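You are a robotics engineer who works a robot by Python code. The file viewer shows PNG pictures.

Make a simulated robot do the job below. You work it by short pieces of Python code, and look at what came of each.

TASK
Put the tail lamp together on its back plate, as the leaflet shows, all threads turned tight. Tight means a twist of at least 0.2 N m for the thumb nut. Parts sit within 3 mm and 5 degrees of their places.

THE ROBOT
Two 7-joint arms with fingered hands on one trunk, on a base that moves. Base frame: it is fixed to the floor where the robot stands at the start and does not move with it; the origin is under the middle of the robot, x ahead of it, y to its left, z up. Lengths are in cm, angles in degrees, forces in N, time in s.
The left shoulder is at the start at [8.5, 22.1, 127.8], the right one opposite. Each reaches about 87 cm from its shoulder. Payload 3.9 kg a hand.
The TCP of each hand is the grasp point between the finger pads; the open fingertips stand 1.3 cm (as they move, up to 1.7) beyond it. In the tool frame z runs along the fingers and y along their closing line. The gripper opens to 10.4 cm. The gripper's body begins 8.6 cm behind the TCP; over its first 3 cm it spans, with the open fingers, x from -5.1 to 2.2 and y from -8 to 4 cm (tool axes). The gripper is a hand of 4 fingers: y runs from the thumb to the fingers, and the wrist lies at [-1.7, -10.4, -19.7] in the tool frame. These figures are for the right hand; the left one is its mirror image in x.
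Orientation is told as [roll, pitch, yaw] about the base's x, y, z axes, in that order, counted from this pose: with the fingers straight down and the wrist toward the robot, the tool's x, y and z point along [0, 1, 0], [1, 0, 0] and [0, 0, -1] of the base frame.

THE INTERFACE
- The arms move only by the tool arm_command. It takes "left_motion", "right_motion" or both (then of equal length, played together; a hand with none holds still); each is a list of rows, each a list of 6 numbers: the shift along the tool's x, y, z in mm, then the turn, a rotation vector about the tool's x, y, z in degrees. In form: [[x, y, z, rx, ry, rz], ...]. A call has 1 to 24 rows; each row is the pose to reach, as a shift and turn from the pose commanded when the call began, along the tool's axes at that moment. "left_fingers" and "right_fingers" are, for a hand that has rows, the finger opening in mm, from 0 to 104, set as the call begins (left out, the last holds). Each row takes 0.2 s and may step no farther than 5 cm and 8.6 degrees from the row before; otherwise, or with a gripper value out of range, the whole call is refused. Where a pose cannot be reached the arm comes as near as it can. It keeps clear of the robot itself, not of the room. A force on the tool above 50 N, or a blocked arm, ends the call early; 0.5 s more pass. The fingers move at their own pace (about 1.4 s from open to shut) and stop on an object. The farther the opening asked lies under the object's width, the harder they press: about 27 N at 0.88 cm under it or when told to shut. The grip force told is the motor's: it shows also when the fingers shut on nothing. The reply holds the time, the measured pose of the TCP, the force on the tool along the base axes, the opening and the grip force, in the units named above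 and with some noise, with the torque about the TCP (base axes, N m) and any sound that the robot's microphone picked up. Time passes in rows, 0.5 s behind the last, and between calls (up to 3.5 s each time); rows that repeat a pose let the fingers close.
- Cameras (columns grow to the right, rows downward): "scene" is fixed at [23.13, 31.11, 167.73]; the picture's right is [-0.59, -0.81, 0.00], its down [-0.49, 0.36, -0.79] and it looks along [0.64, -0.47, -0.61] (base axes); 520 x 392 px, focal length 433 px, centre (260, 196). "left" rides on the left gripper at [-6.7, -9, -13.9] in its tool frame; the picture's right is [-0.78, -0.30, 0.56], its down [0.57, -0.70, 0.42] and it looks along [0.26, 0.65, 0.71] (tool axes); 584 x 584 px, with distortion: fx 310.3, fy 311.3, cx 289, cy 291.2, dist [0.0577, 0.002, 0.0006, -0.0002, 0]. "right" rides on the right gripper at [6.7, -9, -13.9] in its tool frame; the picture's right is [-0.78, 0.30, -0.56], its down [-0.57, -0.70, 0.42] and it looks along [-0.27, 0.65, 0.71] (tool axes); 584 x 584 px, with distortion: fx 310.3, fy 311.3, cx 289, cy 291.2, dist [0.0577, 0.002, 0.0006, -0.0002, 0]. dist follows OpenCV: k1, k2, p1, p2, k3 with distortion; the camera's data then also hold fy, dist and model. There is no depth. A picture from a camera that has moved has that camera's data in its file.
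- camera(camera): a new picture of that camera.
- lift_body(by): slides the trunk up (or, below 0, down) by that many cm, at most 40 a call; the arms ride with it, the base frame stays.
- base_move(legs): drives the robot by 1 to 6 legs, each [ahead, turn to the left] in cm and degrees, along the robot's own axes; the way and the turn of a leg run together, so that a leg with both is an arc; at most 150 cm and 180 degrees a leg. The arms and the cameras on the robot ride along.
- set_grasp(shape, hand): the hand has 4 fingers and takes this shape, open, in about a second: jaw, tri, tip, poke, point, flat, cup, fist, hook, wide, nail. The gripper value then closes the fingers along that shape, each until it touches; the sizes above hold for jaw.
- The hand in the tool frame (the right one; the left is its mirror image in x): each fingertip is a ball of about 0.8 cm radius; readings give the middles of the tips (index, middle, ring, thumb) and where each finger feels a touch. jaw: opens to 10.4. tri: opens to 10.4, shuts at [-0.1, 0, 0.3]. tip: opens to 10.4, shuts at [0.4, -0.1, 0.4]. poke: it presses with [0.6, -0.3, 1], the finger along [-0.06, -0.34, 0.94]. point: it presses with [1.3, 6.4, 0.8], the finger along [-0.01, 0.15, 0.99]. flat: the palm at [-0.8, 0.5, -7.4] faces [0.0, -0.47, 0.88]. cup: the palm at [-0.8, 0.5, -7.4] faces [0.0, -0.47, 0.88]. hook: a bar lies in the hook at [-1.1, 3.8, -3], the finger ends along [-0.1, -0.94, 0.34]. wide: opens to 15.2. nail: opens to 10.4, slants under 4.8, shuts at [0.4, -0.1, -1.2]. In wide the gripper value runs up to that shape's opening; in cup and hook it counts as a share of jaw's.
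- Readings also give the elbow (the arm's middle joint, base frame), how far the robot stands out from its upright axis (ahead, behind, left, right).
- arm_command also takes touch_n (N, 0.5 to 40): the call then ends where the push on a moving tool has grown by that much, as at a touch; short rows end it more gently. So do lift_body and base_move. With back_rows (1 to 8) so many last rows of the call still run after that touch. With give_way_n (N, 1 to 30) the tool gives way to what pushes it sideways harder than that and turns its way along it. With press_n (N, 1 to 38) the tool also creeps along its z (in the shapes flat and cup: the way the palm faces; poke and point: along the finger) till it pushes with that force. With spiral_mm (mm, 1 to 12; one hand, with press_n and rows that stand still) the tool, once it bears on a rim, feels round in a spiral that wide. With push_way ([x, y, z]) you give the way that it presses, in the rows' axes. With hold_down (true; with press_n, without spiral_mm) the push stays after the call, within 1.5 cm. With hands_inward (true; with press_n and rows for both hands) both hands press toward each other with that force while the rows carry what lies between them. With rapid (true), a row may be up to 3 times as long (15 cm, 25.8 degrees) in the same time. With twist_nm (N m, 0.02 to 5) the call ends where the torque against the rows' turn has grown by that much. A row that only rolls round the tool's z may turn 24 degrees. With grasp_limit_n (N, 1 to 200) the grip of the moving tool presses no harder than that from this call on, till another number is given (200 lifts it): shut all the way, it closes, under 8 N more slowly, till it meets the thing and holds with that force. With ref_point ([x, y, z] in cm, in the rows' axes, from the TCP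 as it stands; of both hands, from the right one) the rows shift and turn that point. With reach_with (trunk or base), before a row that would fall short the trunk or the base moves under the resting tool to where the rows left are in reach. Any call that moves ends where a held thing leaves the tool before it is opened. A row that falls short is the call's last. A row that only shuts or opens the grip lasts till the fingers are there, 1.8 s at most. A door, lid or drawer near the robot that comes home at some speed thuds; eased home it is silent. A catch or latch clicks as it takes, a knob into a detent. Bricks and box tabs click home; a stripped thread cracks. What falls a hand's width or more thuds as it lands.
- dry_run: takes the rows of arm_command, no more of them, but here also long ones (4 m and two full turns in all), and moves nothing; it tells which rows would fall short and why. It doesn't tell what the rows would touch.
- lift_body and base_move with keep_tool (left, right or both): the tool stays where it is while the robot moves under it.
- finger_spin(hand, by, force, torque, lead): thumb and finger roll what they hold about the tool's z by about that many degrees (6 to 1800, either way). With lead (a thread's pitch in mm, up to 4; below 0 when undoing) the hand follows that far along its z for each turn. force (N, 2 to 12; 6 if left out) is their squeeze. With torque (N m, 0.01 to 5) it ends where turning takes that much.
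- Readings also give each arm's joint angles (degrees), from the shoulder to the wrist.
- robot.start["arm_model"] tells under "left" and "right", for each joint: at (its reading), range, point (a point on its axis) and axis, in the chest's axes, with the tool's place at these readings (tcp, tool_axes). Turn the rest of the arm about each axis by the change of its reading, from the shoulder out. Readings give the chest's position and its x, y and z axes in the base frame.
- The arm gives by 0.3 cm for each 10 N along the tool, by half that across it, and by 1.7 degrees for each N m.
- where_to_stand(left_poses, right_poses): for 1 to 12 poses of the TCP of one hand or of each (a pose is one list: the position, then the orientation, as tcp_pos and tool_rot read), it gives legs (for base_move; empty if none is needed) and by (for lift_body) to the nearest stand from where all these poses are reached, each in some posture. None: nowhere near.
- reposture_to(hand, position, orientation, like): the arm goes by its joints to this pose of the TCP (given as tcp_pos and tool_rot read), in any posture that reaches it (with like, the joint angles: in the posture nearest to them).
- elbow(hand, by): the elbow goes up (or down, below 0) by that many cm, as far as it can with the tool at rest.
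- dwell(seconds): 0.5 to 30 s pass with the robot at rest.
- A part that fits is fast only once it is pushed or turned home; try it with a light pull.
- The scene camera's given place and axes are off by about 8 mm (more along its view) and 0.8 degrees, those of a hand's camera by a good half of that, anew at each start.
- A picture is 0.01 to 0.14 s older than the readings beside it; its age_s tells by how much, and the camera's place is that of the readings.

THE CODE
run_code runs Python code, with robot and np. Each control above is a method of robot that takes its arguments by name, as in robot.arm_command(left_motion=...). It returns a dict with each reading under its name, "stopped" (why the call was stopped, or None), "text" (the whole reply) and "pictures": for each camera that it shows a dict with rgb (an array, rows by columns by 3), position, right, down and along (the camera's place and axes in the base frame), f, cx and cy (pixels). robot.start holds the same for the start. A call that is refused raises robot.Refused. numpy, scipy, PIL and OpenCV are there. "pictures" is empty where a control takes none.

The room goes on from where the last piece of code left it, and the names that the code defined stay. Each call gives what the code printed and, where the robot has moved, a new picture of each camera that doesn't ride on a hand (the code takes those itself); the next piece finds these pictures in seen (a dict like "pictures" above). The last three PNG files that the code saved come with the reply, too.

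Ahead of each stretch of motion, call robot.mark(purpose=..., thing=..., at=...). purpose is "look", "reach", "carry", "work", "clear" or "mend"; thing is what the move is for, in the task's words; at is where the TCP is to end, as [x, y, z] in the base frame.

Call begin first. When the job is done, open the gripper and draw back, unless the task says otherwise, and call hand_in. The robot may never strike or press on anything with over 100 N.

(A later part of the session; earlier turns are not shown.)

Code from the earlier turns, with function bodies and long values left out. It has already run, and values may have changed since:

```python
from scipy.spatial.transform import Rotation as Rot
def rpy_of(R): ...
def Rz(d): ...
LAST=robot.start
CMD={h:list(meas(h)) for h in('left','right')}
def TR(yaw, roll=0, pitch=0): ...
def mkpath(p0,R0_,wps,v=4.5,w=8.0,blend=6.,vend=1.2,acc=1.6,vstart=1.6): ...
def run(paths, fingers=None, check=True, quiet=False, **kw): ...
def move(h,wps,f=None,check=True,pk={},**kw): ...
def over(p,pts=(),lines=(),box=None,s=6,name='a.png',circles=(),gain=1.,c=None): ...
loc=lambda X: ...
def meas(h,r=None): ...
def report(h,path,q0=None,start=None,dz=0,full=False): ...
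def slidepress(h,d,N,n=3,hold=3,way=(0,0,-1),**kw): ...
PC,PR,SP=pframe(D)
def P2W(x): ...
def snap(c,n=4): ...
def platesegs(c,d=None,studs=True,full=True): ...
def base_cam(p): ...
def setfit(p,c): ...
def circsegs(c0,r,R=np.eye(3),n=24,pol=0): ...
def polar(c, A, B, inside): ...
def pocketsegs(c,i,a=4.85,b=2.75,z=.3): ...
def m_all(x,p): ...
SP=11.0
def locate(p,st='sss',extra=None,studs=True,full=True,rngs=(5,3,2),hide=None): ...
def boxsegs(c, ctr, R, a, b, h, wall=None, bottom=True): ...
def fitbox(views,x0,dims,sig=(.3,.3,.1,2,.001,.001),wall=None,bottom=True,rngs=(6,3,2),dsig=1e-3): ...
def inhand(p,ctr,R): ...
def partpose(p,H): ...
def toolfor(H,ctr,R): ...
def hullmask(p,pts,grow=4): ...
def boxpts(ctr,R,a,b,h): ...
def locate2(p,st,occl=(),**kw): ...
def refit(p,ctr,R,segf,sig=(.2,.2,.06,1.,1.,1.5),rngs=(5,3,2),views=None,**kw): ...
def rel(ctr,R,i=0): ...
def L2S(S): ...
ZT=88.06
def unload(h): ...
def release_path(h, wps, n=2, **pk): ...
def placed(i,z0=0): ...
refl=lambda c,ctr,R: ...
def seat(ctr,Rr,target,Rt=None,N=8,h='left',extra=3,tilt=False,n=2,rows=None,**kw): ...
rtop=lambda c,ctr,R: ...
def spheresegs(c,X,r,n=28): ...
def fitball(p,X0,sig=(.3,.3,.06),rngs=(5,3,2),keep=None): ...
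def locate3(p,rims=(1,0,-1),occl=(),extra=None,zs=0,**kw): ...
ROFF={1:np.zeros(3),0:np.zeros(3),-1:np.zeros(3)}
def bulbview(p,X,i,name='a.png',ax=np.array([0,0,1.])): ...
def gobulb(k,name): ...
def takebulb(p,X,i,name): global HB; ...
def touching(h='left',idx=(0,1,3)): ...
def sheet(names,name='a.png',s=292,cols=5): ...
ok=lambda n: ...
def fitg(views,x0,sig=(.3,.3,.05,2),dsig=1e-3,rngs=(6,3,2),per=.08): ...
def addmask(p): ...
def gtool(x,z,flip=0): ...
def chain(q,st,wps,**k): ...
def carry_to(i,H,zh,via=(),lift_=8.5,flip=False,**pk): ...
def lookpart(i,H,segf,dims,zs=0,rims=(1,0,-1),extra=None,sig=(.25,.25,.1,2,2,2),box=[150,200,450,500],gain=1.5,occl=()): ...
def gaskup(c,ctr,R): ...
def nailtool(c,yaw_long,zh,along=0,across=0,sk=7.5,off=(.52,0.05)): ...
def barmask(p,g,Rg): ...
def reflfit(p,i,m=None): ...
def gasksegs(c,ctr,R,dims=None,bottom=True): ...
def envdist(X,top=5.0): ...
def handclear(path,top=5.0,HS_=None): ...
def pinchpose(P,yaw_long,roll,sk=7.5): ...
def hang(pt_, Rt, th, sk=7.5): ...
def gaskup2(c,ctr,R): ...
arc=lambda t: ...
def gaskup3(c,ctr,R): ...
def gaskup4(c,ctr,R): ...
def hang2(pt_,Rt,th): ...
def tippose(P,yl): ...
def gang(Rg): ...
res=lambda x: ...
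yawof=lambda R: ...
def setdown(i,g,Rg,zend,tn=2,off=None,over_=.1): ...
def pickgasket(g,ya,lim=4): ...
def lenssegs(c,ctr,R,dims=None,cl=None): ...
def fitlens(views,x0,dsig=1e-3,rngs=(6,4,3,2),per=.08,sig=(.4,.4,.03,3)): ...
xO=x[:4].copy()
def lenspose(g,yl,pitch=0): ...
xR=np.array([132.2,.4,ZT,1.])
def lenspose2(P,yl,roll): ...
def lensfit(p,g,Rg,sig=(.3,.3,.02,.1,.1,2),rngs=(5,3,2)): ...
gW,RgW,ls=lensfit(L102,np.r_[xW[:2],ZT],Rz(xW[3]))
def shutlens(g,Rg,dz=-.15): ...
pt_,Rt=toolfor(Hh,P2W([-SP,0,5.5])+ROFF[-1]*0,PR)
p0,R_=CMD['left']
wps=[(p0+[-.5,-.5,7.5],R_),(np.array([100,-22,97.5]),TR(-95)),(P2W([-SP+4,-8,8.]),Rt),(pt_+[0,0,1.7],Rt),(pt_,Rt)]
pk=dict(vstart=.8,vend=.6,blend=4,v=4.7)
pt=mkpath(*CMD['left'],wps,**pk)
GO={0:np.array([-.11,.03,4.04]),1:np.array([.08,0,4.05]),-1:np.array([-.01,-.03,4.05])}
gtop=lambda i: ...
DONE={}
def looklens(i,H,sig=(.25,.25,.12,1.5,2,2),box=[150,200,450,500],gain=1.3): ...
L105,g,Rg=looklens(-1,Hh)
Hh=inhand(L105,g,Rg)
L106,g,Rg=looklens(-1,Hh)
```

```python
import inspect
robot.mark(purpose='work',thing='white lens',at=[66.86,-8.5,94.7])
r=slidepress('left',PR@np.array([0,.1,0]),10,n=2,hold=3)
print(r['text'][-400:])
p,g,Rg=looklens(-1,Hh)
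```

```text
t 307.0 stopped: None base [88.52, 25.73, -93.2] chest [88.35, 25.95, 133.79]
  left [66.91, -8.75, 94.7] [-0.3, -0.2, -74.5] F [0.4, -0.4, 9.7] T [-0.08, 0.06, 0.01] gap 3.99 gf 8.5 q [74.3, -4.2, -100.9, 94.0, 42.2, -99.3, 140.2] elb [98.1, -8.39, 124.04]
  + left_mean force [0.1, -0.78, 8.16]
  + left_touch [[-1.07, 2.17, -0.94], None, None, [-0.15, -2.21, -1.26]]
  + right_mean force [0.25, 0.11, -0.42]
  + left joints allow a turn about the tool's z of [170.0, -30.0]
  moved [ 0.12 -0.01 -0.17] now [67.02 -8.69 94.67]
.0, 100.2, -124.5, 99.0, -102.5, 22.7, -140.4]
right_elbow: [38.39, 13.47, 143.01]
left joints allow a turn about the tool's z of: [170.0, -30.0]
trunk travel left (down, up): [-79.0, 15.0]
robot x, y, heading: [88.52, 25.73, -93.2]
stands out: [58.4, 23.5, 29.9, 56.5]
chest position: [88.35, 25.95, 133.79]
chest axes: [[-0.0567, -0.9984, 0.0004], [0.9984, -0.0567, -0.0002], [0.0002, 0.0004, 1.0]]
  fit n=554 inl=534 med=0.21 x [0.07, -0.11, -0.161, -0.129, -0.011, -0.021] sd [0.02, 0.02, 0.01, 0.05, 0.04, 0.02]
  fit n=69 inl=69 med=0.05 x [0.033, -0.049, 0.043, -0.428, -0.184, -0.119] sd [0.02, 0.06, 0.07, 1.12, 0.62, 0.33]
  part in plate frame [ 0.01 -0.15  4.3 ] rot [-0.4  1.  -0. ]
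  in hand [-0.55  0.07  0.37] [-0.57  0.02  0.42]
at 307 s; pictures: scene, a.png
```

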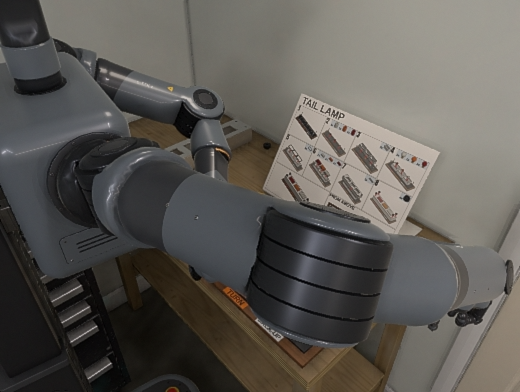

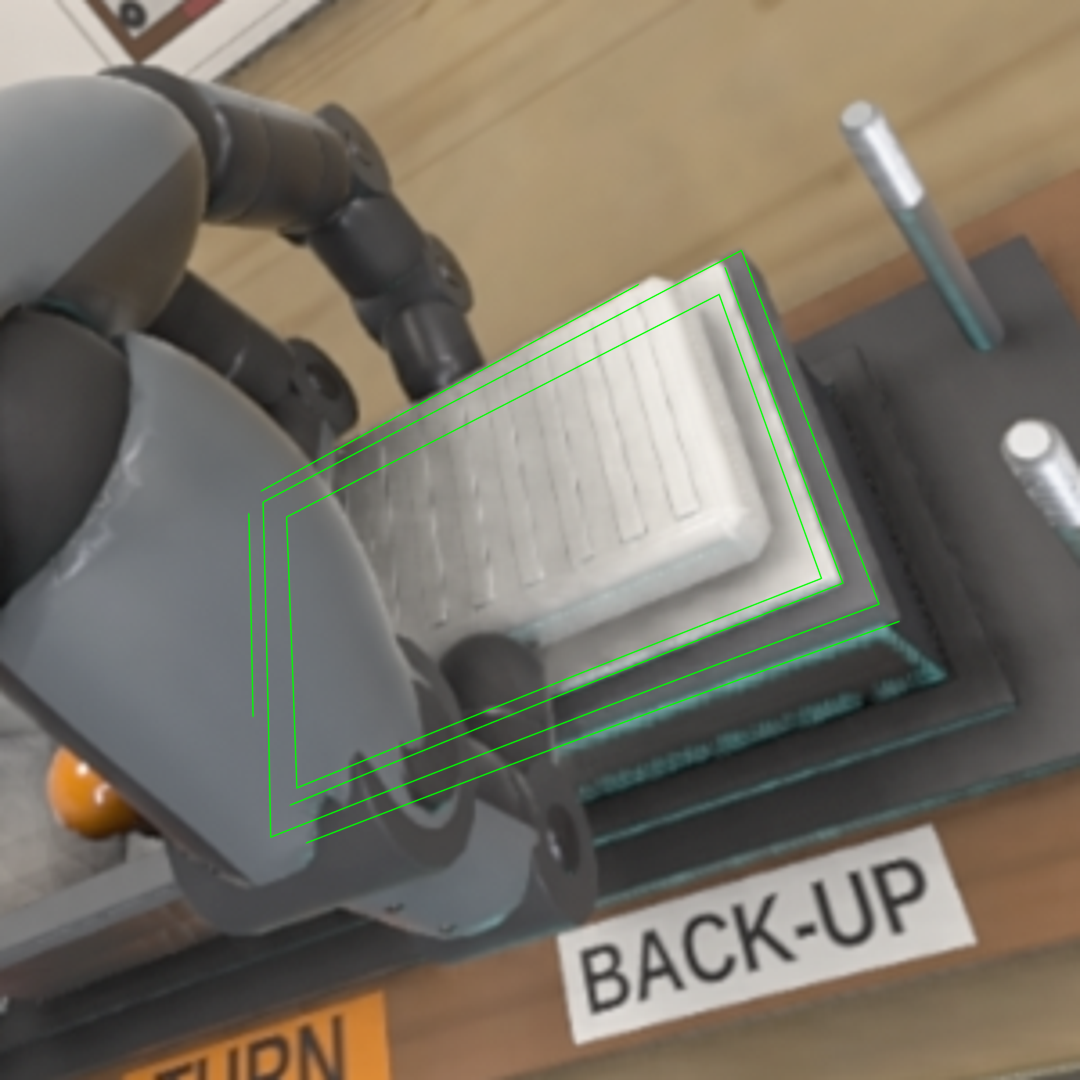

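```python
DONE[-1]=True
print(xO,xR)
go,Ro=lenspose(np.array([xO[0],xO[1],ZT]),xO[3]); print(go,rpy_of(Ro))
pt=release_path('left',[(3.8,),((100,-21,99.5),TR(-62)),((135,-31,98.5),TR(-25)),(go+[0,0,3.2],Ro)],n=2,v=4.8,w=8)
print(len(pt)); q=report('left',pt,full=True)
```

```text
[146.88 -33.45  88.05  64.67] [132.2    0.4   88.06   1.  ]
[147.17 -33.01  88.56] [  0.     0.   -16.33]
24
left rows 24 link-axis dist {'chest': 39.7, 'studs': 20.9, 'bench': 17.9, 'leaf': 26.4} min elbow z 124.2 ikerr 0.0 margins [ 93  19  40  10 107  11  31] end q [  60   74 -106   72   56  -48  116] elb [134.  -1. 132.]
[67. -9. 95.] [  74.   -4. -101.   94.   43.  -99.  140.] 0.0 elb [ 98.  -8. 124.] wr [ 66.   2. 114.]
[67. -9. 95.] [  74.   -4. -101.   94.   43.  -99.  140.] 0.0 elb [ 98.  -8. 124.] wr [ 66.   2. 114.]
[67. -9. 96.] [  75.   -3.  -99.   96.   43. -101.  139.] 0.0 elb [ 98.  -9. 125.] wr [ 66.   2. 116.]
[68. -9. 99.] [  76.    1.  -97.  101.   44. -103.  139.] 0.0 elb [100. -10. 126.] wr [ 67.   1. 118.]
[ 73. -11.  99.] [  75.    9.  -97.  109.   43. -104.  140.] 0.0 elb [104. -11. 126.] wr [ 71.  -0. 118.]
[ 77. -12.  99.] [  75.   17.  -98.  116.   41. -103.  141.] 0.0 elb [108. -12. 127.] wr [ 75.  -2. 118.]
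[ 81. -14.  99.] [  74.   26.  -99.  121.   40. -102.  141.] 0.0 elb [112. -12. 128.] wr [ 79.  -4. 119.]
[ 85. -16.  99.] [  74.   34. -101.  126.   38.  -99.  140.] 0.0 elb [116. -12. 129.] wr [ 83.  -5. 119.]
[ 90. -17.  99.] [  73.   43. -102.  129.   36.  -96.  138.] 0.0 elb [120. -11. 130.] wr [ 87.  -7. 119.]
[ 94. -19.  99.] [  73.   51. -103.  132.   34.  -92.  136.] 0.0 elb [124.  -9. 131.] wr [ 91.  -9. 119.]
[ 98. -20.  99.] [  72.   59. -104.  133.   32.  -88.  134.] 0.0 elb [127.  -7. 133.] wr [ 95. -10. 119.]
[103. -22.  99.] [  72.   66. -105.  133.   31.  -85.  133.] 0.0 elb [130.  -5. 134.] wr [ 99. -12. 119.]
[107. -23.  99.] [  71.   72. -105.  133.   31.  -81.  132.] 0.0 elb [132.  -3. 135.] wr [102. -14. 119.]
[111. -24.  99.] [  70.   77. -105.  131.   32.  -78.  131.] 0.0 elb [133.  -1. 136.] wr [106. -15. 119.]
[116. -26.  99.] [  70.   81. -105.  128.   34.  -75.  130.] 0.0 elb [134.   0. 137.] wr [110. -17. 119.]
[120. -27.  99.] [  70.   84. -105.  124.   36.  -72.  129.] 0.0 elb [135.   2. 137.] wr [113. -19. 119.]
[125. -28.  99.] [  69.   86. -105.  119.   39.  -69.  128.] 0.0 elb [135.   2. 138.] wr [117. -21. 118.]
[129. -29.  99.] [  69.   87. -105.  114.   42.  -66.  126.] 0.0 elb [136.   3. 138.] wr [121. -22. 118.]
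[133. -30.  98.] [  68.   87. -105.  107.   45.  -63.  124.] 0.0 elb [136.   3. 138.] wr [125. -24. 118.]
[138. -31.  97.] [  67.   85. -105.   99.   48.  -59.  123.] 0.0 elb [135.   2. 137.] wr [129. -26. 117.]
[141. -32.  95.] [  64.   82. -106.   90.   51.  -55.  121.] 0.0 elb [135.   1. 135.] wr [132. -27. 115.]
[144. -33.  93.] [  63.   79. -106.   82.   53.  -52.  120.] 0.0 elb [134.   0. 134.] wr [135. -28. 113.]
[146. -33.  92.] [  61.   76. -106.   76.   56.  -50.  118.] 0.0 elb [134.  -0. 133.] wr [137. -28. 112.]
[147. -33.  92.] [  60.   75. -106.   73.   57.  -48.  117.] 0.0 elb [134.  -1. 132.] wr [138. -28. 111.]
at 307 s; pictures: none, as the robot has not moved
```

```python
pt=release_path('left',[(3.8,),((100,-21,99.5),TR(-62)),((138,-31.5,98.3),TR(-23)),(go+[0,0,3.2],Ro)],n=2,v=4.95,w=8,acc=1.8)
print(len(pt)); handclear(pt[4:],6.4)
if len(pt)<=24:
    robot.mark(purpose='reach',thing='orange lens',at=[float(x) for x in go+[0,0,3.2]])
    r=run({'left':pt},{'left':50})
    p=snap('left'); g,Rg,ls=lensfit(p,np.array([xO[0],xO[1],ZT]),Rz(xO[3])); print(g,yawof(Rg)); over(p,lines=ls,box=[100,150,500,550],s=2.5,gain=1.3)
```

```text
23
  hand clearance {'table': 5.5, 'refl': 4.0, 'board': 10.4, 'stud': 7.4, 'leaf': 10.4, 'wall': 11.6}
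t 313.8 stopped: None base [88.52, 25.73, -93.2] chest [88.42, 25.75, 133.82]
  left [147.12, -32.99, 91.39] [-0.1, 0.1, -16.4] F [0.2, -0.6, 0.2] T [-0.01, 0.0, 0.0] gap 4.99 gf 0.0 q [60.1, 74.8, -106.5, 72.9, 56.7, -47.8, 117.3] elb [133.86, -0.39, 132.31]
  + left joints allow a turn about the tool's z of [100.0, -40.0]
  err [ 0.14  0.05 -0.32] [-0.    0.19 -0.14]
  fit n=85 inl=85 med=0.23 x [0.101, 0.098, 0.01, -0.009, -0.003, -0.095] sd [0.01, 0.01, 0.02, 0.1, 0.1, 0.22]
[146.99 -33.35  88.07] 64.57494526397322
at 314 s; pictures: scene, a.png
```

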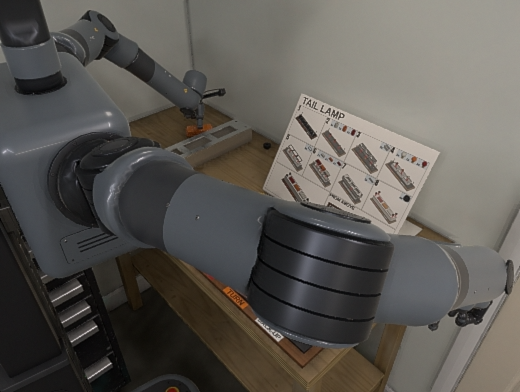

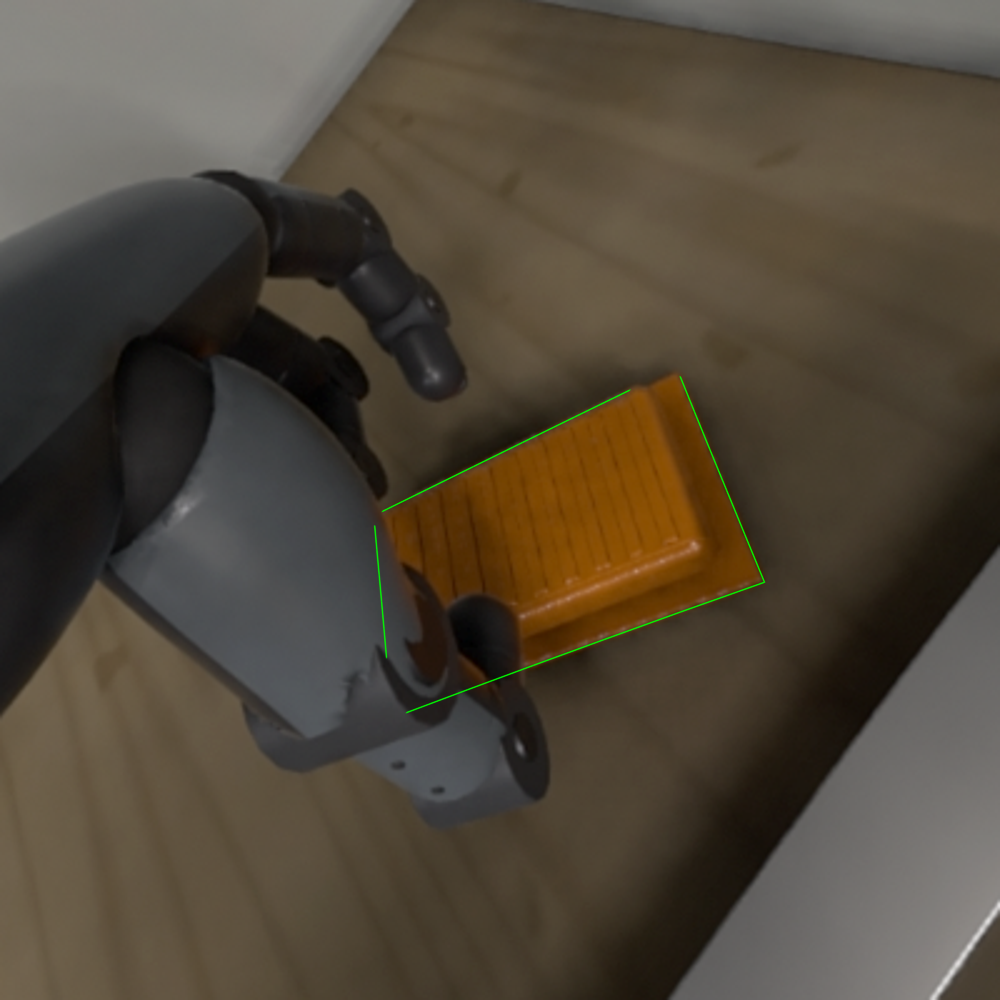

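```python
go,Ro=lenspose(g,yawof(Rg))
r=move('left',[(go+[0,0,1.2],Ro),(go,Ro)],f=48,grasp_limit_n=9,touch_n=4,pk=dict(v=.6,blend=.5,vend=.3,vstart=.6,acc=.2))
p=snap('left'); g,Rg,ls=lensfit(p,g,Rg); print(g,yawof(Rg)); a,Ra=meas('left'); print([(Rg.T@(a+Ra@np.array(t)-g)).round(2) for t in LAST['left_fingertips']]); over(p,lines=ls,box=[180,240,420,480],s=4,gain=1.5)
```

```text
rows 6
t 315.9 stopped: stopped in row 6 (left hand): the force on the tool changed by as much as was asked; the commanded pose now lies on the row's line, as far along as the tool got base [88.52, 25.73, -93.2] chest [88.4, 25.76, 133.82]
  left [147.19, -32.67, 88.4] [-0.1, 0.1, -16.4] F [-0.1, 0.6, -0.2] T [0.0, 0.01, -0.01] gap 4.76 gf 0.1 q [56.8, 70.8, -106.2, 68.1, 55.9, -45.6, 118.7] elb [133.08, -1.0, 130.32]
  + left joints allow a turn about the tool's z of [90.0, -40.0]
  + stopped in row 6 (left hand) the force on the tool changed by as much as was asked; the commanded pose now lies on the row's line, as far along as the tool got
  fit n=70 inl=56 med=0.23 x [-0.054, 0.007, -0.011, 0.009, 0.013, 0.402] sd [0.02, 0.01, 0.02, 0.1, 0.1, 0.26]
[146.93 -33.34  88.06] 64.97677032856573
[array([ 0.1 , -3.31,  1.54]), array([1.72, 0.44, 5.01]), array([3.51, 1.07, 5.7 ]), array([0.07, 3.03, 1.69])]
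at 316 s; pictures: scene, a.png
```

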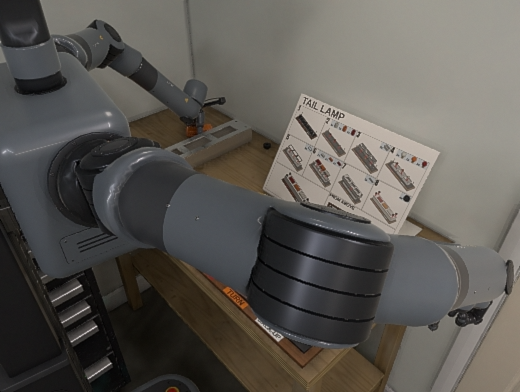

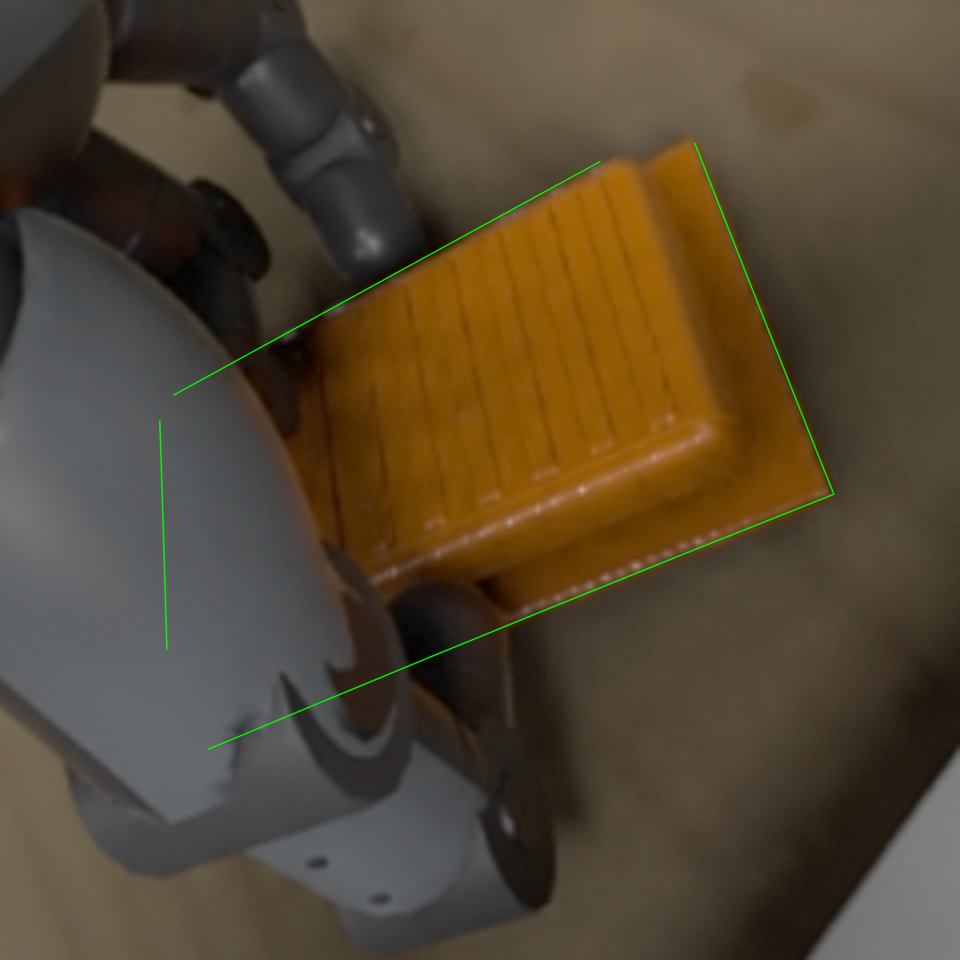

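```python
p,Hh=shutlens(g,Rg,dz=-.05); print(Hh[0],LAST['left_touch'],LAST['left_gripper_force'],LAST['left_wrist_force'])
a,Ra=CMD['left']
pp,Rp=toolfor(Hh,P2W([0,0,5.5]),PR); print(pp,rpy_of(Rp))
pv,_=toolfor(Hh,P2W([3,-8,8.2]),PR)
pt=mkpath(a,Ra,[(a+[0,0,4],Ra),((141,-32,97.5),TR(-24)),((104,-21.5,98.3),TR(-66)),(pv,Rp),(pp+[0,0,1.5],Rp),(pp,Rp)],v=4.9,w=8,vstart=1.0,vend=.7)
print(len(pt)); q=report('left',pt); print(np.array([p_ for p_,_ in pt]).round(1))
```

```text
t 317.6 stopped: None base [88.52, 25.73, -93.2] chest [88.39, 25.76, 133.82]
  left [147.19, -32.68, 88.4] [-0.1, 0.1, -16.6] F [0.3, -0.3, 1.1] T [-0.02, -0.06, -0.03] gap 4.32 gf 7.7 q [56.8, 70.8, -106.2, 68.1, 55.8, -45.6, 118.9] elb [133.22, -1.28, 130.26]
  + left_mean force [0.16, -0.1, 0.49]
  + left_touch [[-0.47, 2.61, -0.39], None, None, [-0.17, -2.34, -1.22]]
  + right_mean force [-0.01, -0.05, -0.07]
  + left joints allow a turn about the tool's z of [90.0, -40.0]
  err [ 0.   -0.02  0.05] [-0.05  0.02 -0.1 ]
  fit n=70 inl=62 med=0.22 x [0.074, -0.005, -0.056, 0.284, 0.274, -0.328] sd [0.03, 0.01, 0.04, 0.45, 0.44, 0.28]
[[-1.02, 3.0, -1.11], [1.11, -0.33, -5.55], [3.0, -0.65, -6.33], [-0.06, -2.85, -1.34]] [147.01 -33.35  88.  ] 64.64860882401348 [array([ 0.54, -2.62,  0.84]), array([0.08, 2.32, 1.63])]
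[-0.6  -0.07  0.43] [[-0.47, 2.61, -0.39], None, None, [-0.17, -2.34, -1.22]] 7.7 [0.3, -0.3, 1.1]
[77.84 -7.39 96.04] [ -0.05   0.01 -74.71]
21
left rows 21 link-axis dist {'chest': 39.2, 'studs': 21.3, 'bench': 15.5, 'leaf': 27.5} min elbow z 123.3 ikerr 0.0 margins [ 98  38  40   9 108   8  29] end q [  68   15 -103  119   33 -105  142] elb [108. -11. 123.]
[[147.2 -32.8  89.4]
 [147.  -32.8  91.8]
 [144.3 -32.4  94.8]
 [140.3 -31.7  97.1]
 [135.8 -30.5  97.6]
 [131.3 -29.2  97.7]
 [126.8 -28.   97.8]
 [122.2 -26.7  97.9]
 [117.7 -25.4  98. ]
 [113.2 -24.1  98.1]
 [108.6 -22.8  98.2]
 [104.1 -21.5  98.3]
 [ 99.6 -20.2  98.4]
 [ 95.1 -18.9  98.5]
 [ 90.5 -17.6  98.6]
 [ 86.  -16.2  98.7]
 [ 81.9 -14.   98.5]
 [ 79.6 -10.9  98.1]
 [ 78.4  -8.4  97.7]
 [ 77.8  -7.4  96.7]
 [ 77.8  -7.4  96. ]]
at 318 s; pictures: scene, a.png
```

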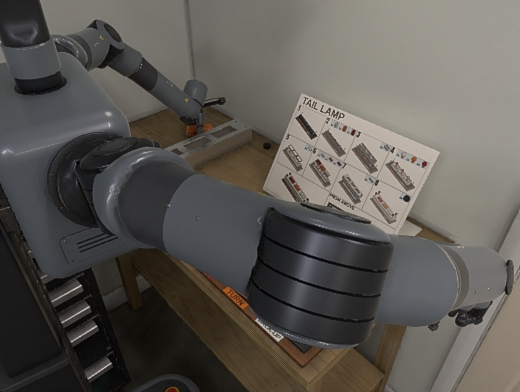

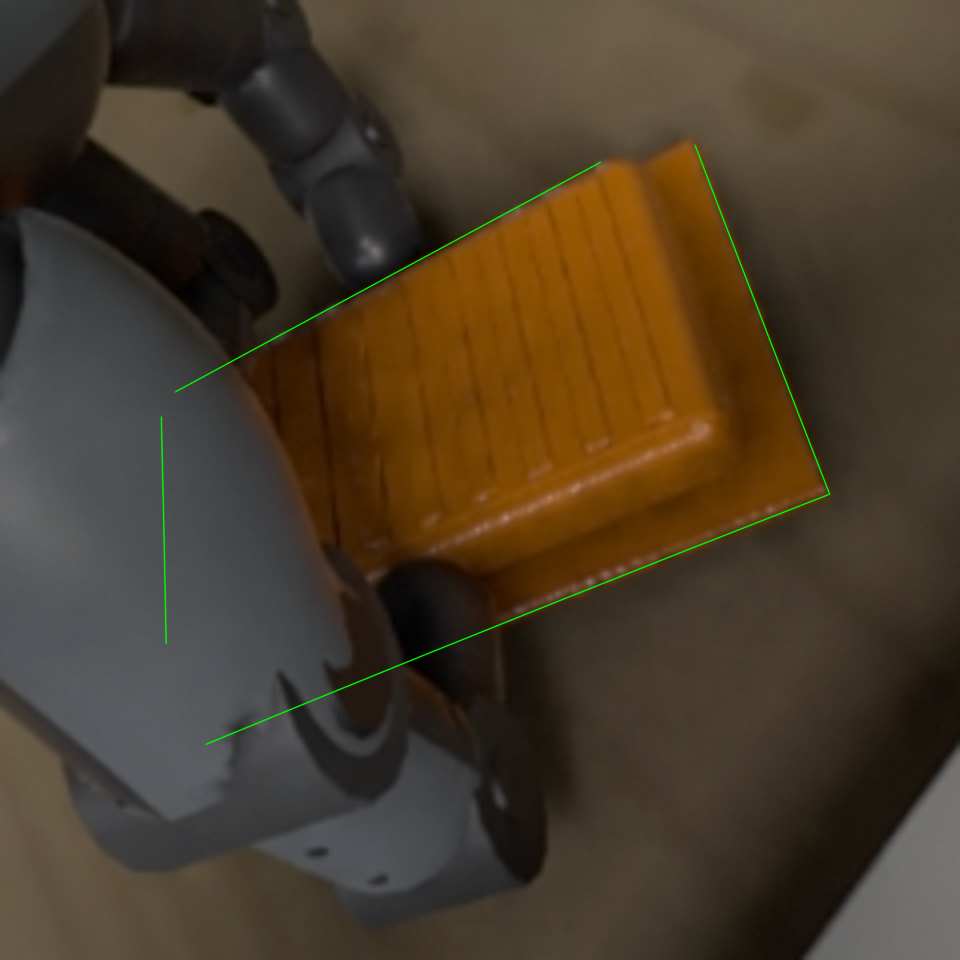

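```python
robot.mark(purpose='mend',thing='orange lens',at=[147.2,-32.7,88.55])
p0,R_=CMD['left']; piv=p0+R_@np.array([-.17,-2.34,-1.22]); dR=Rot.from_rotvec(np.radians(-3)*R_[:,0]).as_matrix()
p1=piv+dR@(p0-piv); R1=dR@R_; print(p1-p0)
r=run({'left':[(p1,R1)]*3},check=False); a,Ra=meas('left')
p=snap('left'); g,Rg,ls=lensfit(p,g,Rg,sig=(.3,.3,.1,1.5,1.5,2)); print(LAST['left_fingertips'],g,Rot.from_matrix(Rg).as_euler('xyz',degrees=True),[(Rg.T@(a+Ra@np.array(t)-g)).round(2) for t in LAST['left_touch'] if t is not None])
over(p,lines=ls,box=[180,240,420,480],s=4,gain=1.3)
```

```text
[ 0.06 -0.02  0.12]
t 318.3 stopped: None base [88.52, 25.73, -93.2] chest [88.38, 25.76, 133.82]
  left [147.19, -32.65, 88.43] [0.0, -2.7, -16.5] F [0.2, -0.6, 0.5] T [0.01, 0.04, -0.01] gap 4.07 gf 8.3 q [56.6, 70.7, -106.7, 69.1, 51.5, -47.2, 122.8] elb [132.97, -1.08, 130.24]
  + left_mean force [-0.47, -1.04, 0.33]
  + left_touch [[-0.93, 2.14, -1.29], None, None, [-0.15, -2.19, -1.31]]
  + right_mean force [-0.16, 0.2, -0.16]
  + left joints allow a turn about the tool's z of [100.0, -40.0]
  err [-0.15 -0.06 -0.04] [ 0.2   0.34 -0.09]
  fit n=70 inl=68 med=0.21 x [0.083, -0.097, -0.007, -0.111, 0.163, -0.902] sd [0.06, 0.03, 0.07, 0.85, 0.85, 0.35]
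[[-0.99, 2.74, -1.24], [1.09, -0.19, -5.68], [2.93, -0.35, -6.33], [0.08, -2.82, -1.32]] [147.02 -33.44  88.05] [ 0.11  0.17 64.07] [array([-0.01, -2.07,  1.82]), array([0.06, 2.33, 1.64])]
at 318 s; pictures: scene, a.png
```

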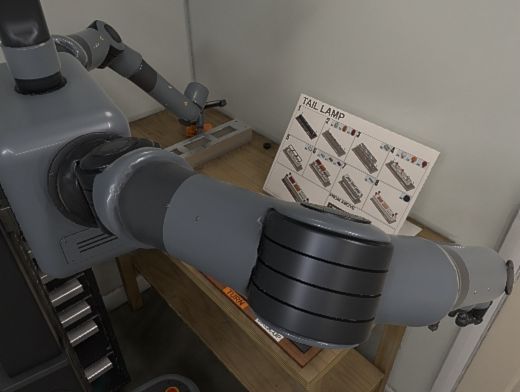

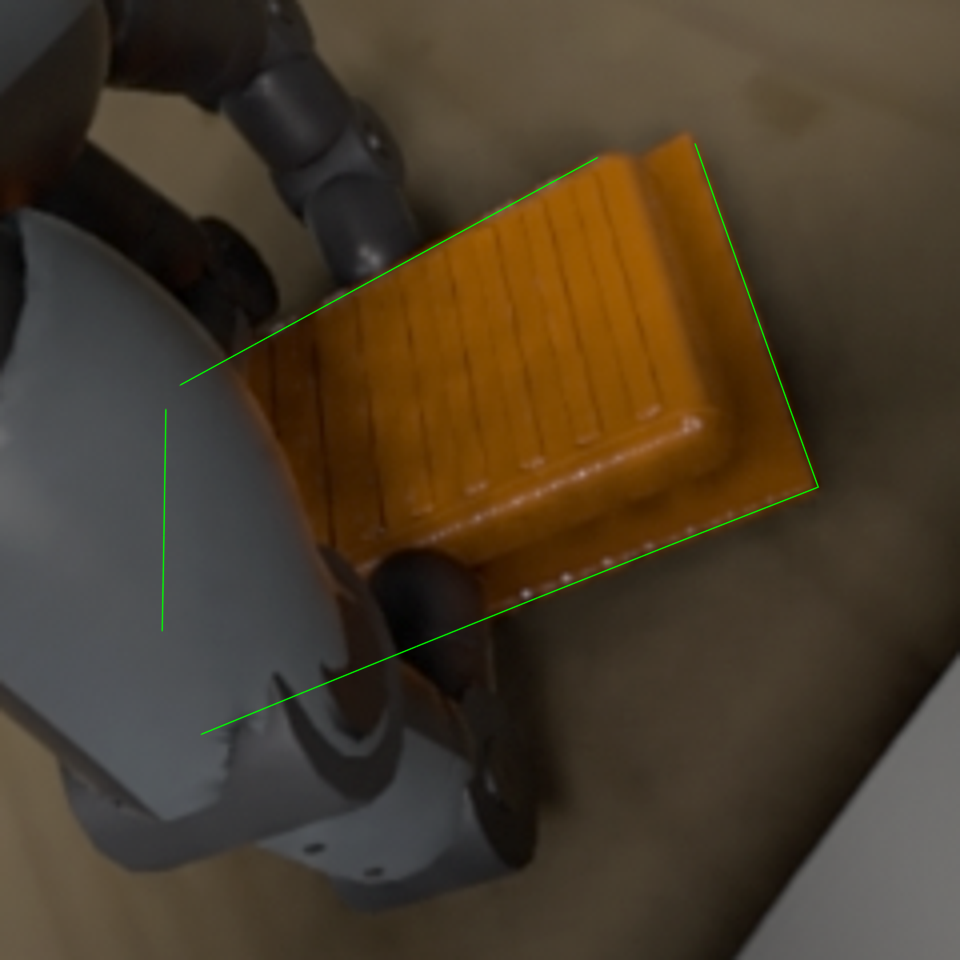

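```python
Hh=inhand(p,g,Rz(yawof(Rg))); a,Ra=CMD['left']
pp,Rp=toolfor(Hh,P2W([0,0,5.5]),PR); print(pp,rpy_of(Rp))
pv,_=toolfor(Hh,P2W([3,-8,8.2]),PR)
pt=mkpath(a,Ra,[(a+[0,0,5.5],Ra),((141,-32,97.8),TR(-24,0,0)),((104,-21.5,98.3),TR(-66)),(pv,Rp),(pp+[0,0,2.2],Rp),(pp,Rp)],v=4.9,w=8,vstart=.9,vend=.6,acc=1.3)
print(len(pt)); q=report('left',pt)
robot.mark(purpose='carry',thing='orange lens',at=[float(x) for x in pp])
r=run({'left':pt})
p,g,Rg=looklens(0,Hh)
```

```text
[77.81 -7.29 96.04] [  0.08  -2.62 -74.16]
22
left rows 22 link-axis dist {'chest': 39.1, 'studs': 21.1, 'bench': 15.0, 'leaf': 27.6} min elbow z 122.8 ikerr 0.0 margins [ 98  36  40   9 112   4  28] end q [  67   13 -103  118   32 -108  143] elb [107. -11. 123.]
t 323.2 stopped: None base [88.52, 25.73, -93.2] chest [88.37, 25.82, 133.67]
  left [77.8, -7.45, 95.79] [0.0, -2.5, -74.0] F [-0.1, 0.5, -0.5] T [-0.04, 0.0, 0.01] gap 3.9 gf 7.8 q [68.1, 13.5, -103.9, 117.9, 32.3, -108.3, 143.9] elb [106.67, -10.51, 122.91]
  + left_touch [[-0.94, 2.2, -1.21], None, None, [-0.24, -2.17, -1.35]]
  + left joints allow a turn about the tool's z of [230.0, -30.0]
  err [-0.22 -0.18 -0.27] [0.08 0.15 0.19]
  fit n=403 inl=386 med=0.18 x [-0.067, 0.058, -0.131, 0.02, -0.086, -0.068] sd [0.03, 0.02, 0.02, 0.06, 0.05, 0.04]
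  fit n=72 inl=70 med=0.15 x [-0.103, 0.075, 0.011, -0.61, -0.398, 0.242] sd [0.03, 0.07, 0.08, 1.11, 0.6, 0.35]
  part in plate frame [-0.28  0.04  5.36] rot [-0.6 -0.2  0.5]
  in hand [-0.67 -0.09  0.42] [-0.59  0.02  0.43]
at 323 s; pictures: scene, a.png
```

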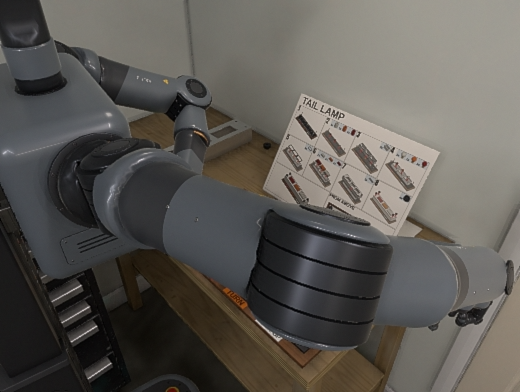

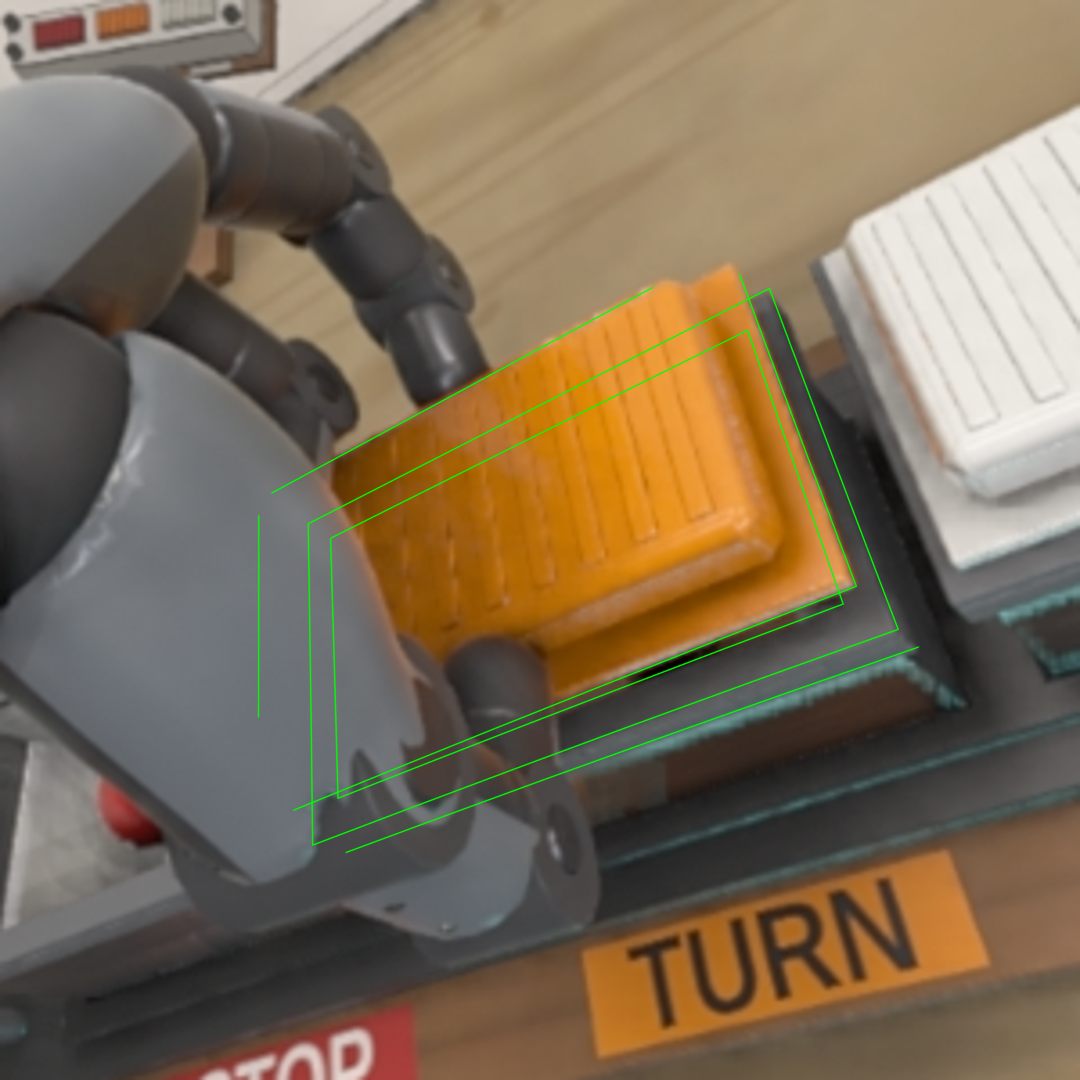

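```python
print(GO,ROFF)
r=setdown(0,g,Rg,4.37,tn=3,off=PR@np.array([-.11,.03,0]))
Hh=inhand(p,g,Rg)
p,g,Rg=looklens(0,Hh)
```

```text
{0: array([-0.11,  0.03,  4.04]), 1: array([0.08, 0.  , 4.05]), -1: array([-0.01, -0.03,  4.05])} {1: array([-0.03,  0.05,  0.  ]), 0: array([-0.  ,  0.03,  0.  ]), -1: array([ 0.05, -0.01,  0.  ])}
rows 4
t 324.7 stopped: stopped in row 4 (left hand): the force on the tool changed by as much as was asked; the commanded pose now lies on the row's line, as far along as the tool got base [88.52, 25.73, -93.2] chest [88.37, 25.81, 133.66]
  left [77.83, -7.59, 94.85] [0.0, -2.4, -74.5] F [0.1, -0.8, -0.3] T [0.05, 0.02, 0.0] gap 3.9 gf 8.3 q [67.6, 13.6, -105.0, 117.2, 31.2, -107.1, 143.8] elb [107.41, -10.29, 122.6]
  + left_touch [[-0.97, 2.22, -1.31], None, None, [-0.27, -2.22, -1.31]]
  + left joints allow a turn about the tool's z of [240.0, -30.0]
  + stopped in row 4 (left hand) the force on the tool changed by as much as was asked; the commanded pose now lies on the row's line, as far along as the tool got
  went [ 0.23  0.1  -0.89] wanted [ 0.17 -0.01 -0.99]
  fit n=403 inl=392 med=0.17 x [-0.003, 0.001, -0.077, 0.141, -0.161, -0.013] sd [0.02, 0.02, 0.02, 0.06, 0.04, 0.04]
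  fit n=70 inl=67 med=0.10 x [0.04, -0.019, -0.016, 0.043, 0.361, 0.132] sd [0.03, 0.07, 0.08, 1.09, 0.61, 0.35]
  part in plate frame [-0.07  0.02  4.43] rot [-0.5  0.2  0.1]
  in hand [-0.64 -0.06  0.43] [-0.67 -0.09  0.42]
at 325 s; pictures: scene, a.png
```

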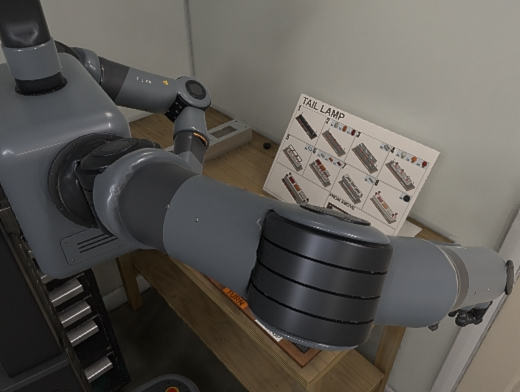

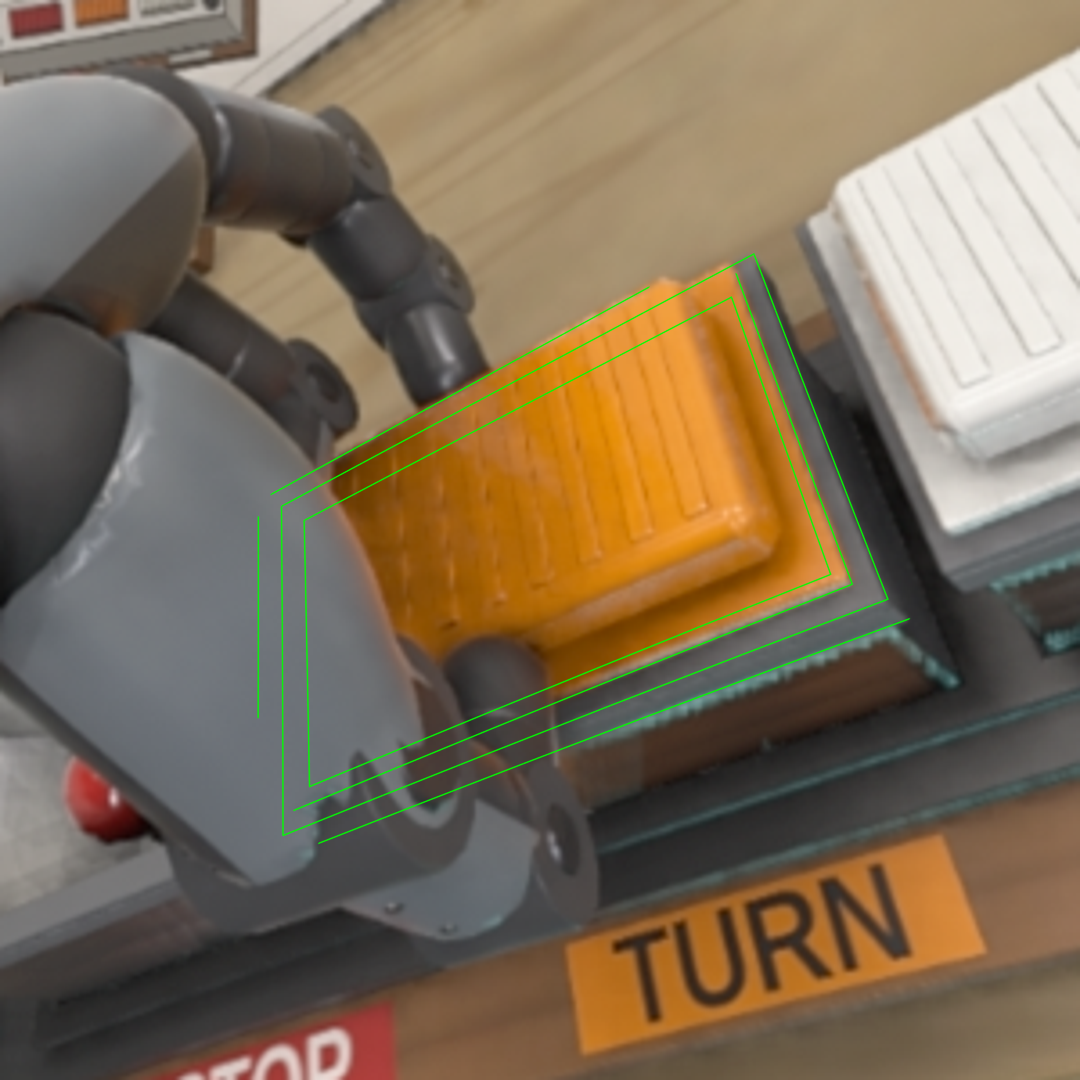

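```python
DONE[0]=True
gr,Rr=lenspose(np.array([xR[0],xR[1],ZT]),xR[3]-180); print(gr,rpy_of(Rr))
a,Ra=CMD['left']; st=(a+[0,0,6],Ra)
pt=mkpath(*st,[((104,-20,100),TR(-115)),((126,-14,100),TR(-185)),((132,-2,96),TR(-245)),(gr+[0,0,3.2],Rr)],v=4.8,w=8.3)
print(len(pt)); q=report('left',pt,start=st,dz=6,full=True); handclear(pt,6.4)
```

```text
[131.68   0.46  88.56] [  0.   0. 100.]
26
left rows 26 link-axis dist {'chest': 34.4, 'studs': 23.1, 'bench': 17.9, 'leaf': 33.6} min elbow z 129.2 ikerr 0.0 margins [88 40 14 11 93 10 29] end q [  44   90 -102   91  -70   65   10] elb [138.   7. 140.]
[ 79.  -8. 101.] [  69.   17. -107.  120.   30. -105.  142.] 0.0 elb [109. -11. 129.] wr [ 78.   3. 120.]
[ 82.  -9. 101.] [  71.   25. -110.  125.   26.  -99.  139.] 0.0 elb [112. -12. 131.] wr [ 82.   2. 120.]
[ 86. -12. 101.] [  74.   36. -115.  130.   19.  -89.  134.] 0.0 elb [117. -12. 134.] wr [ 88.  -0. 120.]
[ 91. -14. 100.] [  76.   48. -121.  133.   11.  -77.  128.] 0.0 elb [122. -10. 137.] wr [ 93.  -3. 120.]
[ 95. -16. 100.] [  78.   59. -126.  133.    3.  -63.  122.] 0.0 elb [127.  -8. 140.] wr [ 99.  -5. 120.]
[ 99. -18. 100.] [  80.   68. -130.  130.   -3.  -49.  116.] 0.0 elb [130.  -5. 143.] wr [104.  -8. 120.]
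[104. -19. 100.] [  81.   77. -133.  126.  -10.  -33.  111.] 0.0 elb [133.  -2. 144.] wr [110. -10. 120.]
[107. -19. 100.] [  80.   83. -132.  122.  -18.  -19.  108.] 0.0 elb [135.   1. 145.] wr [114. -12. 120.]
[109. -19. 100.] [  74.   89. -126.  118.  -28.   -7.  106.] 0.0 elb [136.   4. 144.] wr [118. -12. 120.]
[112. -18. 100.] [  59.   94. -109.  115.  -32.    5.   99.] 0.0 elb [137.   7. 143.] wr [121. -12. 120.]
[115. -17. 100.] [  50.   96. -100.  112.  -27.   15.   86.] 0.0 elb [138.   8. 143.] wr [125. -13. 120.]
[117. -16. 100.] [ 47.  98. -97. 108. -25.  24.  75.] 0.0 elb [138.   9. 143.] wr [128. -14. 120.]
[120. -16. 100.] [ 46.  98. -96. 104. -24.  33.  67.] 0.0 elb [138.   9. 143.] wr [130. -15. 120.]
[122. -15. 100.] [ 46.  98. -96.  99. -25.  42.  60.] 0.0 elb [138.   9. 143.] wr [133. -16. 120.]
[125. -14. 100.] [ 46.  97. -96.  94. -27.  50.  54.] 0.0 elb [138.   9. 143.] wr [135. -16. 120.]
[126. -13. 100.] [ 46.  97. -97.  91. -30.  56.  48.] 0.0 elb [138.   9. 143.] wr [136. -16. 119.]
[127. -11.  99.] [ 46.  96. -97.  90. -34.  60.  42.] 0.0 elb [138.   9. 143.] wr [137. -16. 119.]
[128. -10.  99.] [ 46.  96. -98.  89. -38.  63.  37.] 0.0 elb [138.   9. 142.] wr [137. -16. 118.]
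[129.  -8.  98.] [ 46.  96. -98.  89. -42.  65.  32.] 0.0 elb [138.   9. 142.] wr [137. -15. 118.]
[130.  -6.  97.] [ 46.  96. -99.  89. -46.  67.  27.] 0.0 elb [138.   9. 142.] wr [136. -15. 117.]
[131.  -5.  97.] [ 46.  96. -99.  90. -51.  68.  22.] 0.0 elb [138.   9. 142.] wr [136. -14. 117.]
[131.  -3.  96.] [  46.   96. -100.   91.  -57.   69.   17.] 0.0 elb [138.   9. 142.] wr [135. -13. 116.]
[132.  -2.  95.] [  45.   95. -101.   92.  -62.   68.   14.] 0.0 elb [138.   9. 142.] wr [134. -12. 115.]
[132.  -1.  93.] [  45.   93. -102.   92.  -66.   67.   12.] 0.0 elb [138.   8. 141.] wr [133. -11. 113.]
[132.   0.  92.] [  44.   92. -102.   92.  -69.   66.   11.] 0.0 elb [138.   8. 141.] wr [132. -10. 112.]
[132.   0.  92.] [  44.   91. -103.   92.  -70.   65.   10.] 0.0 elb [138.   7. 140.] wr [132. -10. 111.]
  hand clearance {'table': 5.5, 'refl': 5.6, 'board': 11.9, 'stud': 5.4, 'leaf': 12.7, 'wall': 27.8}
at 325 s; pictures: none, as the robot has not moved
```

```python
H0=(np.array([-.6,0,.43]),TR(-90+9).T)
pp,Rp=toolfor(H0,P2W([SP,0,5.5]),PR); print(pp,rpy_of(Rp))
pv,_=toolfor(H0,P2W([SP+1,-8,8.5]),PR)
st2=(gr,Rr)
q2=report('left',mkpath(gr+[0,0,3.2],Rr,[(gr,Rr)]),q0=q,start=(gr+[0,0,3.2],Rr),dz=6)
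pt2=mkpath(*st2,[(gr+[0,0,4],Rr),((131,-4,97),TR(-240)),((124,-14,99),TR(-180)),((104,-20,99),TR(-110)),(pv,Rp),(pp+[0,0,2.2],Rp),(pp,Rp)],v=4.8,w=8.3,vstart=.9,vend=.6,acc=1.3)
print(len(pt2)); q3=report('left',pt2,q0=q2,start=st2,dz=6,full=True)
```

```text
[88.76 -6.08 96.04] [  0.     0.   -74.53]
left rows 3 link-axis dist {'chest': 33.0, 'studs': 37.7, 'bench': 14.7, 'leaf': 38.1} min elbow z 137.8 ikerr 0.0 margins [107  57  43  53  94  50 162] end q [  41   85 -103   86  -69   62    8] elb [137.   6. 138.]
29
left rows 29 link-axis dist {'chest': 33.4, 'studs': 21.3, 'bench': 15.6, 'leaf': 33.4} min elbow z 127.0 ikerr 0.0 margins [97 49 22 13 94 13 28] end q [  59   32 -115  127   14 -100  143] elb [118.  -9. 127.]
[132.   0.  89.] [  43.   87. -103.   88.  -69.   64.    9.] 0.0 elb [137.   7. 139.] wr [132. -10. 109.]
[132.   0.  92.] [  44.   91. -103.   91.  -70.   65.   10.] 0.0 elb [138.   7. 140.] wr [132. -10. 111.]
[131.  -1.  94.] [  45.   93. -101.   92.  -66.   68.   12.] 0.0 elb [138.   8. 141.] wr [133. -11. 113.]
[131.  -3.  96.] [  46.   95. -100.   91.  -61.   69.   16.] 0.0 elb [138.   8. 142.] wr [134. -13. 115.]
[131.  -4.  97.] [ 47.  95. -99.  90. -55.  70.  20.] 0.0 elb [138.   8. 142.] wr [135. -14. 116.]
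[130.  -6.  97.] [ 47.  95. -99.  90. -50.  69.  25.] 0.0 elb [138.   8. 142.] wr [135. -15. 117.]
[129.  -7.  98.] [ 46.  95. -98.  89. -45.  67.  29.] 0.0 elb [138.   8. 142.] wr [136. -15. 117.]
[128.  -9.  98.] [ 46.  95. -98.  90. -41.  64.  34.] 0.0 elb [138.   8. 142.] wr [136. -16. 118.]
[127. -10.  98.] [ 46.  95. -97.  90. -37.  61.  39.] 0.0 elb [138.   8. 142.] wr [136. -16. 118.]
[126. -11.  98.] [ 45.  96. -97.  92. -33.  57.  44.] 0.0 elb [138.   9. 142.] wr [135. -16. 118.]
[125. -13.  99.] [ 45.  96. -97.  93. -29.  52.  50.] 0.0 elb [138.   9. 142.] wr [135. -16. 118.]
[124. -14.  99.] [ 45.  97. -96.  96. -26.  46.  55.] 0.0 elb [138.   9. 143.] wr [134. -15. 119.]
[122. -15.  99.] [ 45.  97. -96. 100. -24.  39.  61.] 0.0 elb [138.   9. 143.] wr [132. -15. 119.]
[119. -15.  99.] [ 45.  97. -96. 105. -23.  30.  67.] 0.0 elb [138.   9. 143.] wr [130. -14. 119.]
[117. -16.  99.] [ 45.  97. -97. 109. -23.  21.  75.] 0.0 elb [138.   9. 143.] wr [127. -13. 119.]
[114. -17.  99.] [  48.   95. -100.  113.  -25.   11.   84.] 0.0 elb [138.   8. 143.] wr [124. -13. 119.]
[112. -18.  99.] [  57.   93. -109.  116.  -27.    1.   95.] 0.0 elb [137.   7. 143.] wr [121. -12. 119.]
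[110. -18.  99.] [  67.   89. -120.  119.  -22.  -10.  100.] 0.0 elb [136.   4. 143.] wr [118. -11. 119.]
[107. -19.  99.] [  71.   84. -124.  122.  -15.  -22.  103.] 0.0 elb [135.   2. 143.] wr [114. -11. 119.]
[105. -19.  99.] [  72.   79. -124.  125.   -8.  -34.  106.] 0.0 elb [134.  -0. 142.] wr [111. -11. 119.]
[102. -19.  99.] [  72.   73. -123.  128.   -3.  -46.  111.] 0.0 elb [132.  -2. 141.] wr [107.  -9. 119.]
[ 99. -18.  99.] [  70.   66. -120.  130.    2.  -60.  117.] 0.0 elb [130.  -5. 139.] wr [102.  -8. 119.]
[ 96. -16.  99.] [  69.   58. -117.  131.    8.  -72.  124.] 0.0 elb [127.  -7. 136.] wr [ 97.  -6. 119.]
[ 93. -15.  99.] [  67.   49. -113.  130.   15.  -84.  131.] 0.0 elb [124.  -9. 134.] wr [ 93.  -4. 119.]
[ 90. -12.  99.] [  64.   41. -111.  129.   18.  -94.  137.] 0.0 elb [121.  -9. 131.] wr [ 89.  -1. 118.]
[89. -9. 99.] [  62.   37. -112.  130.   17.  -99.  140.] 0.0 elb [119.  -9. 129.] wr [ 88.   2. 118.]
[89. -6. 98.] [  60.   34. -113.  131.   16. -102.  143.] 0.0 elb [118.  -9. 128.] wr [ 88.   4. 118.]
[89. -6. 97.] [  59.   33. -115.  129.   15. -101.  143.] 0.0 elb [118.  -9. 127.] wr [ 88.   4. 116.]
[89. -6. 96.] [  59.   32. -115.  128.   15. -100.  144.] 0.0 elb [118.  -9. 127.] wr [ 88.   4. 116.]
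at 325 s; pictures: none, as the robot has not moved
```

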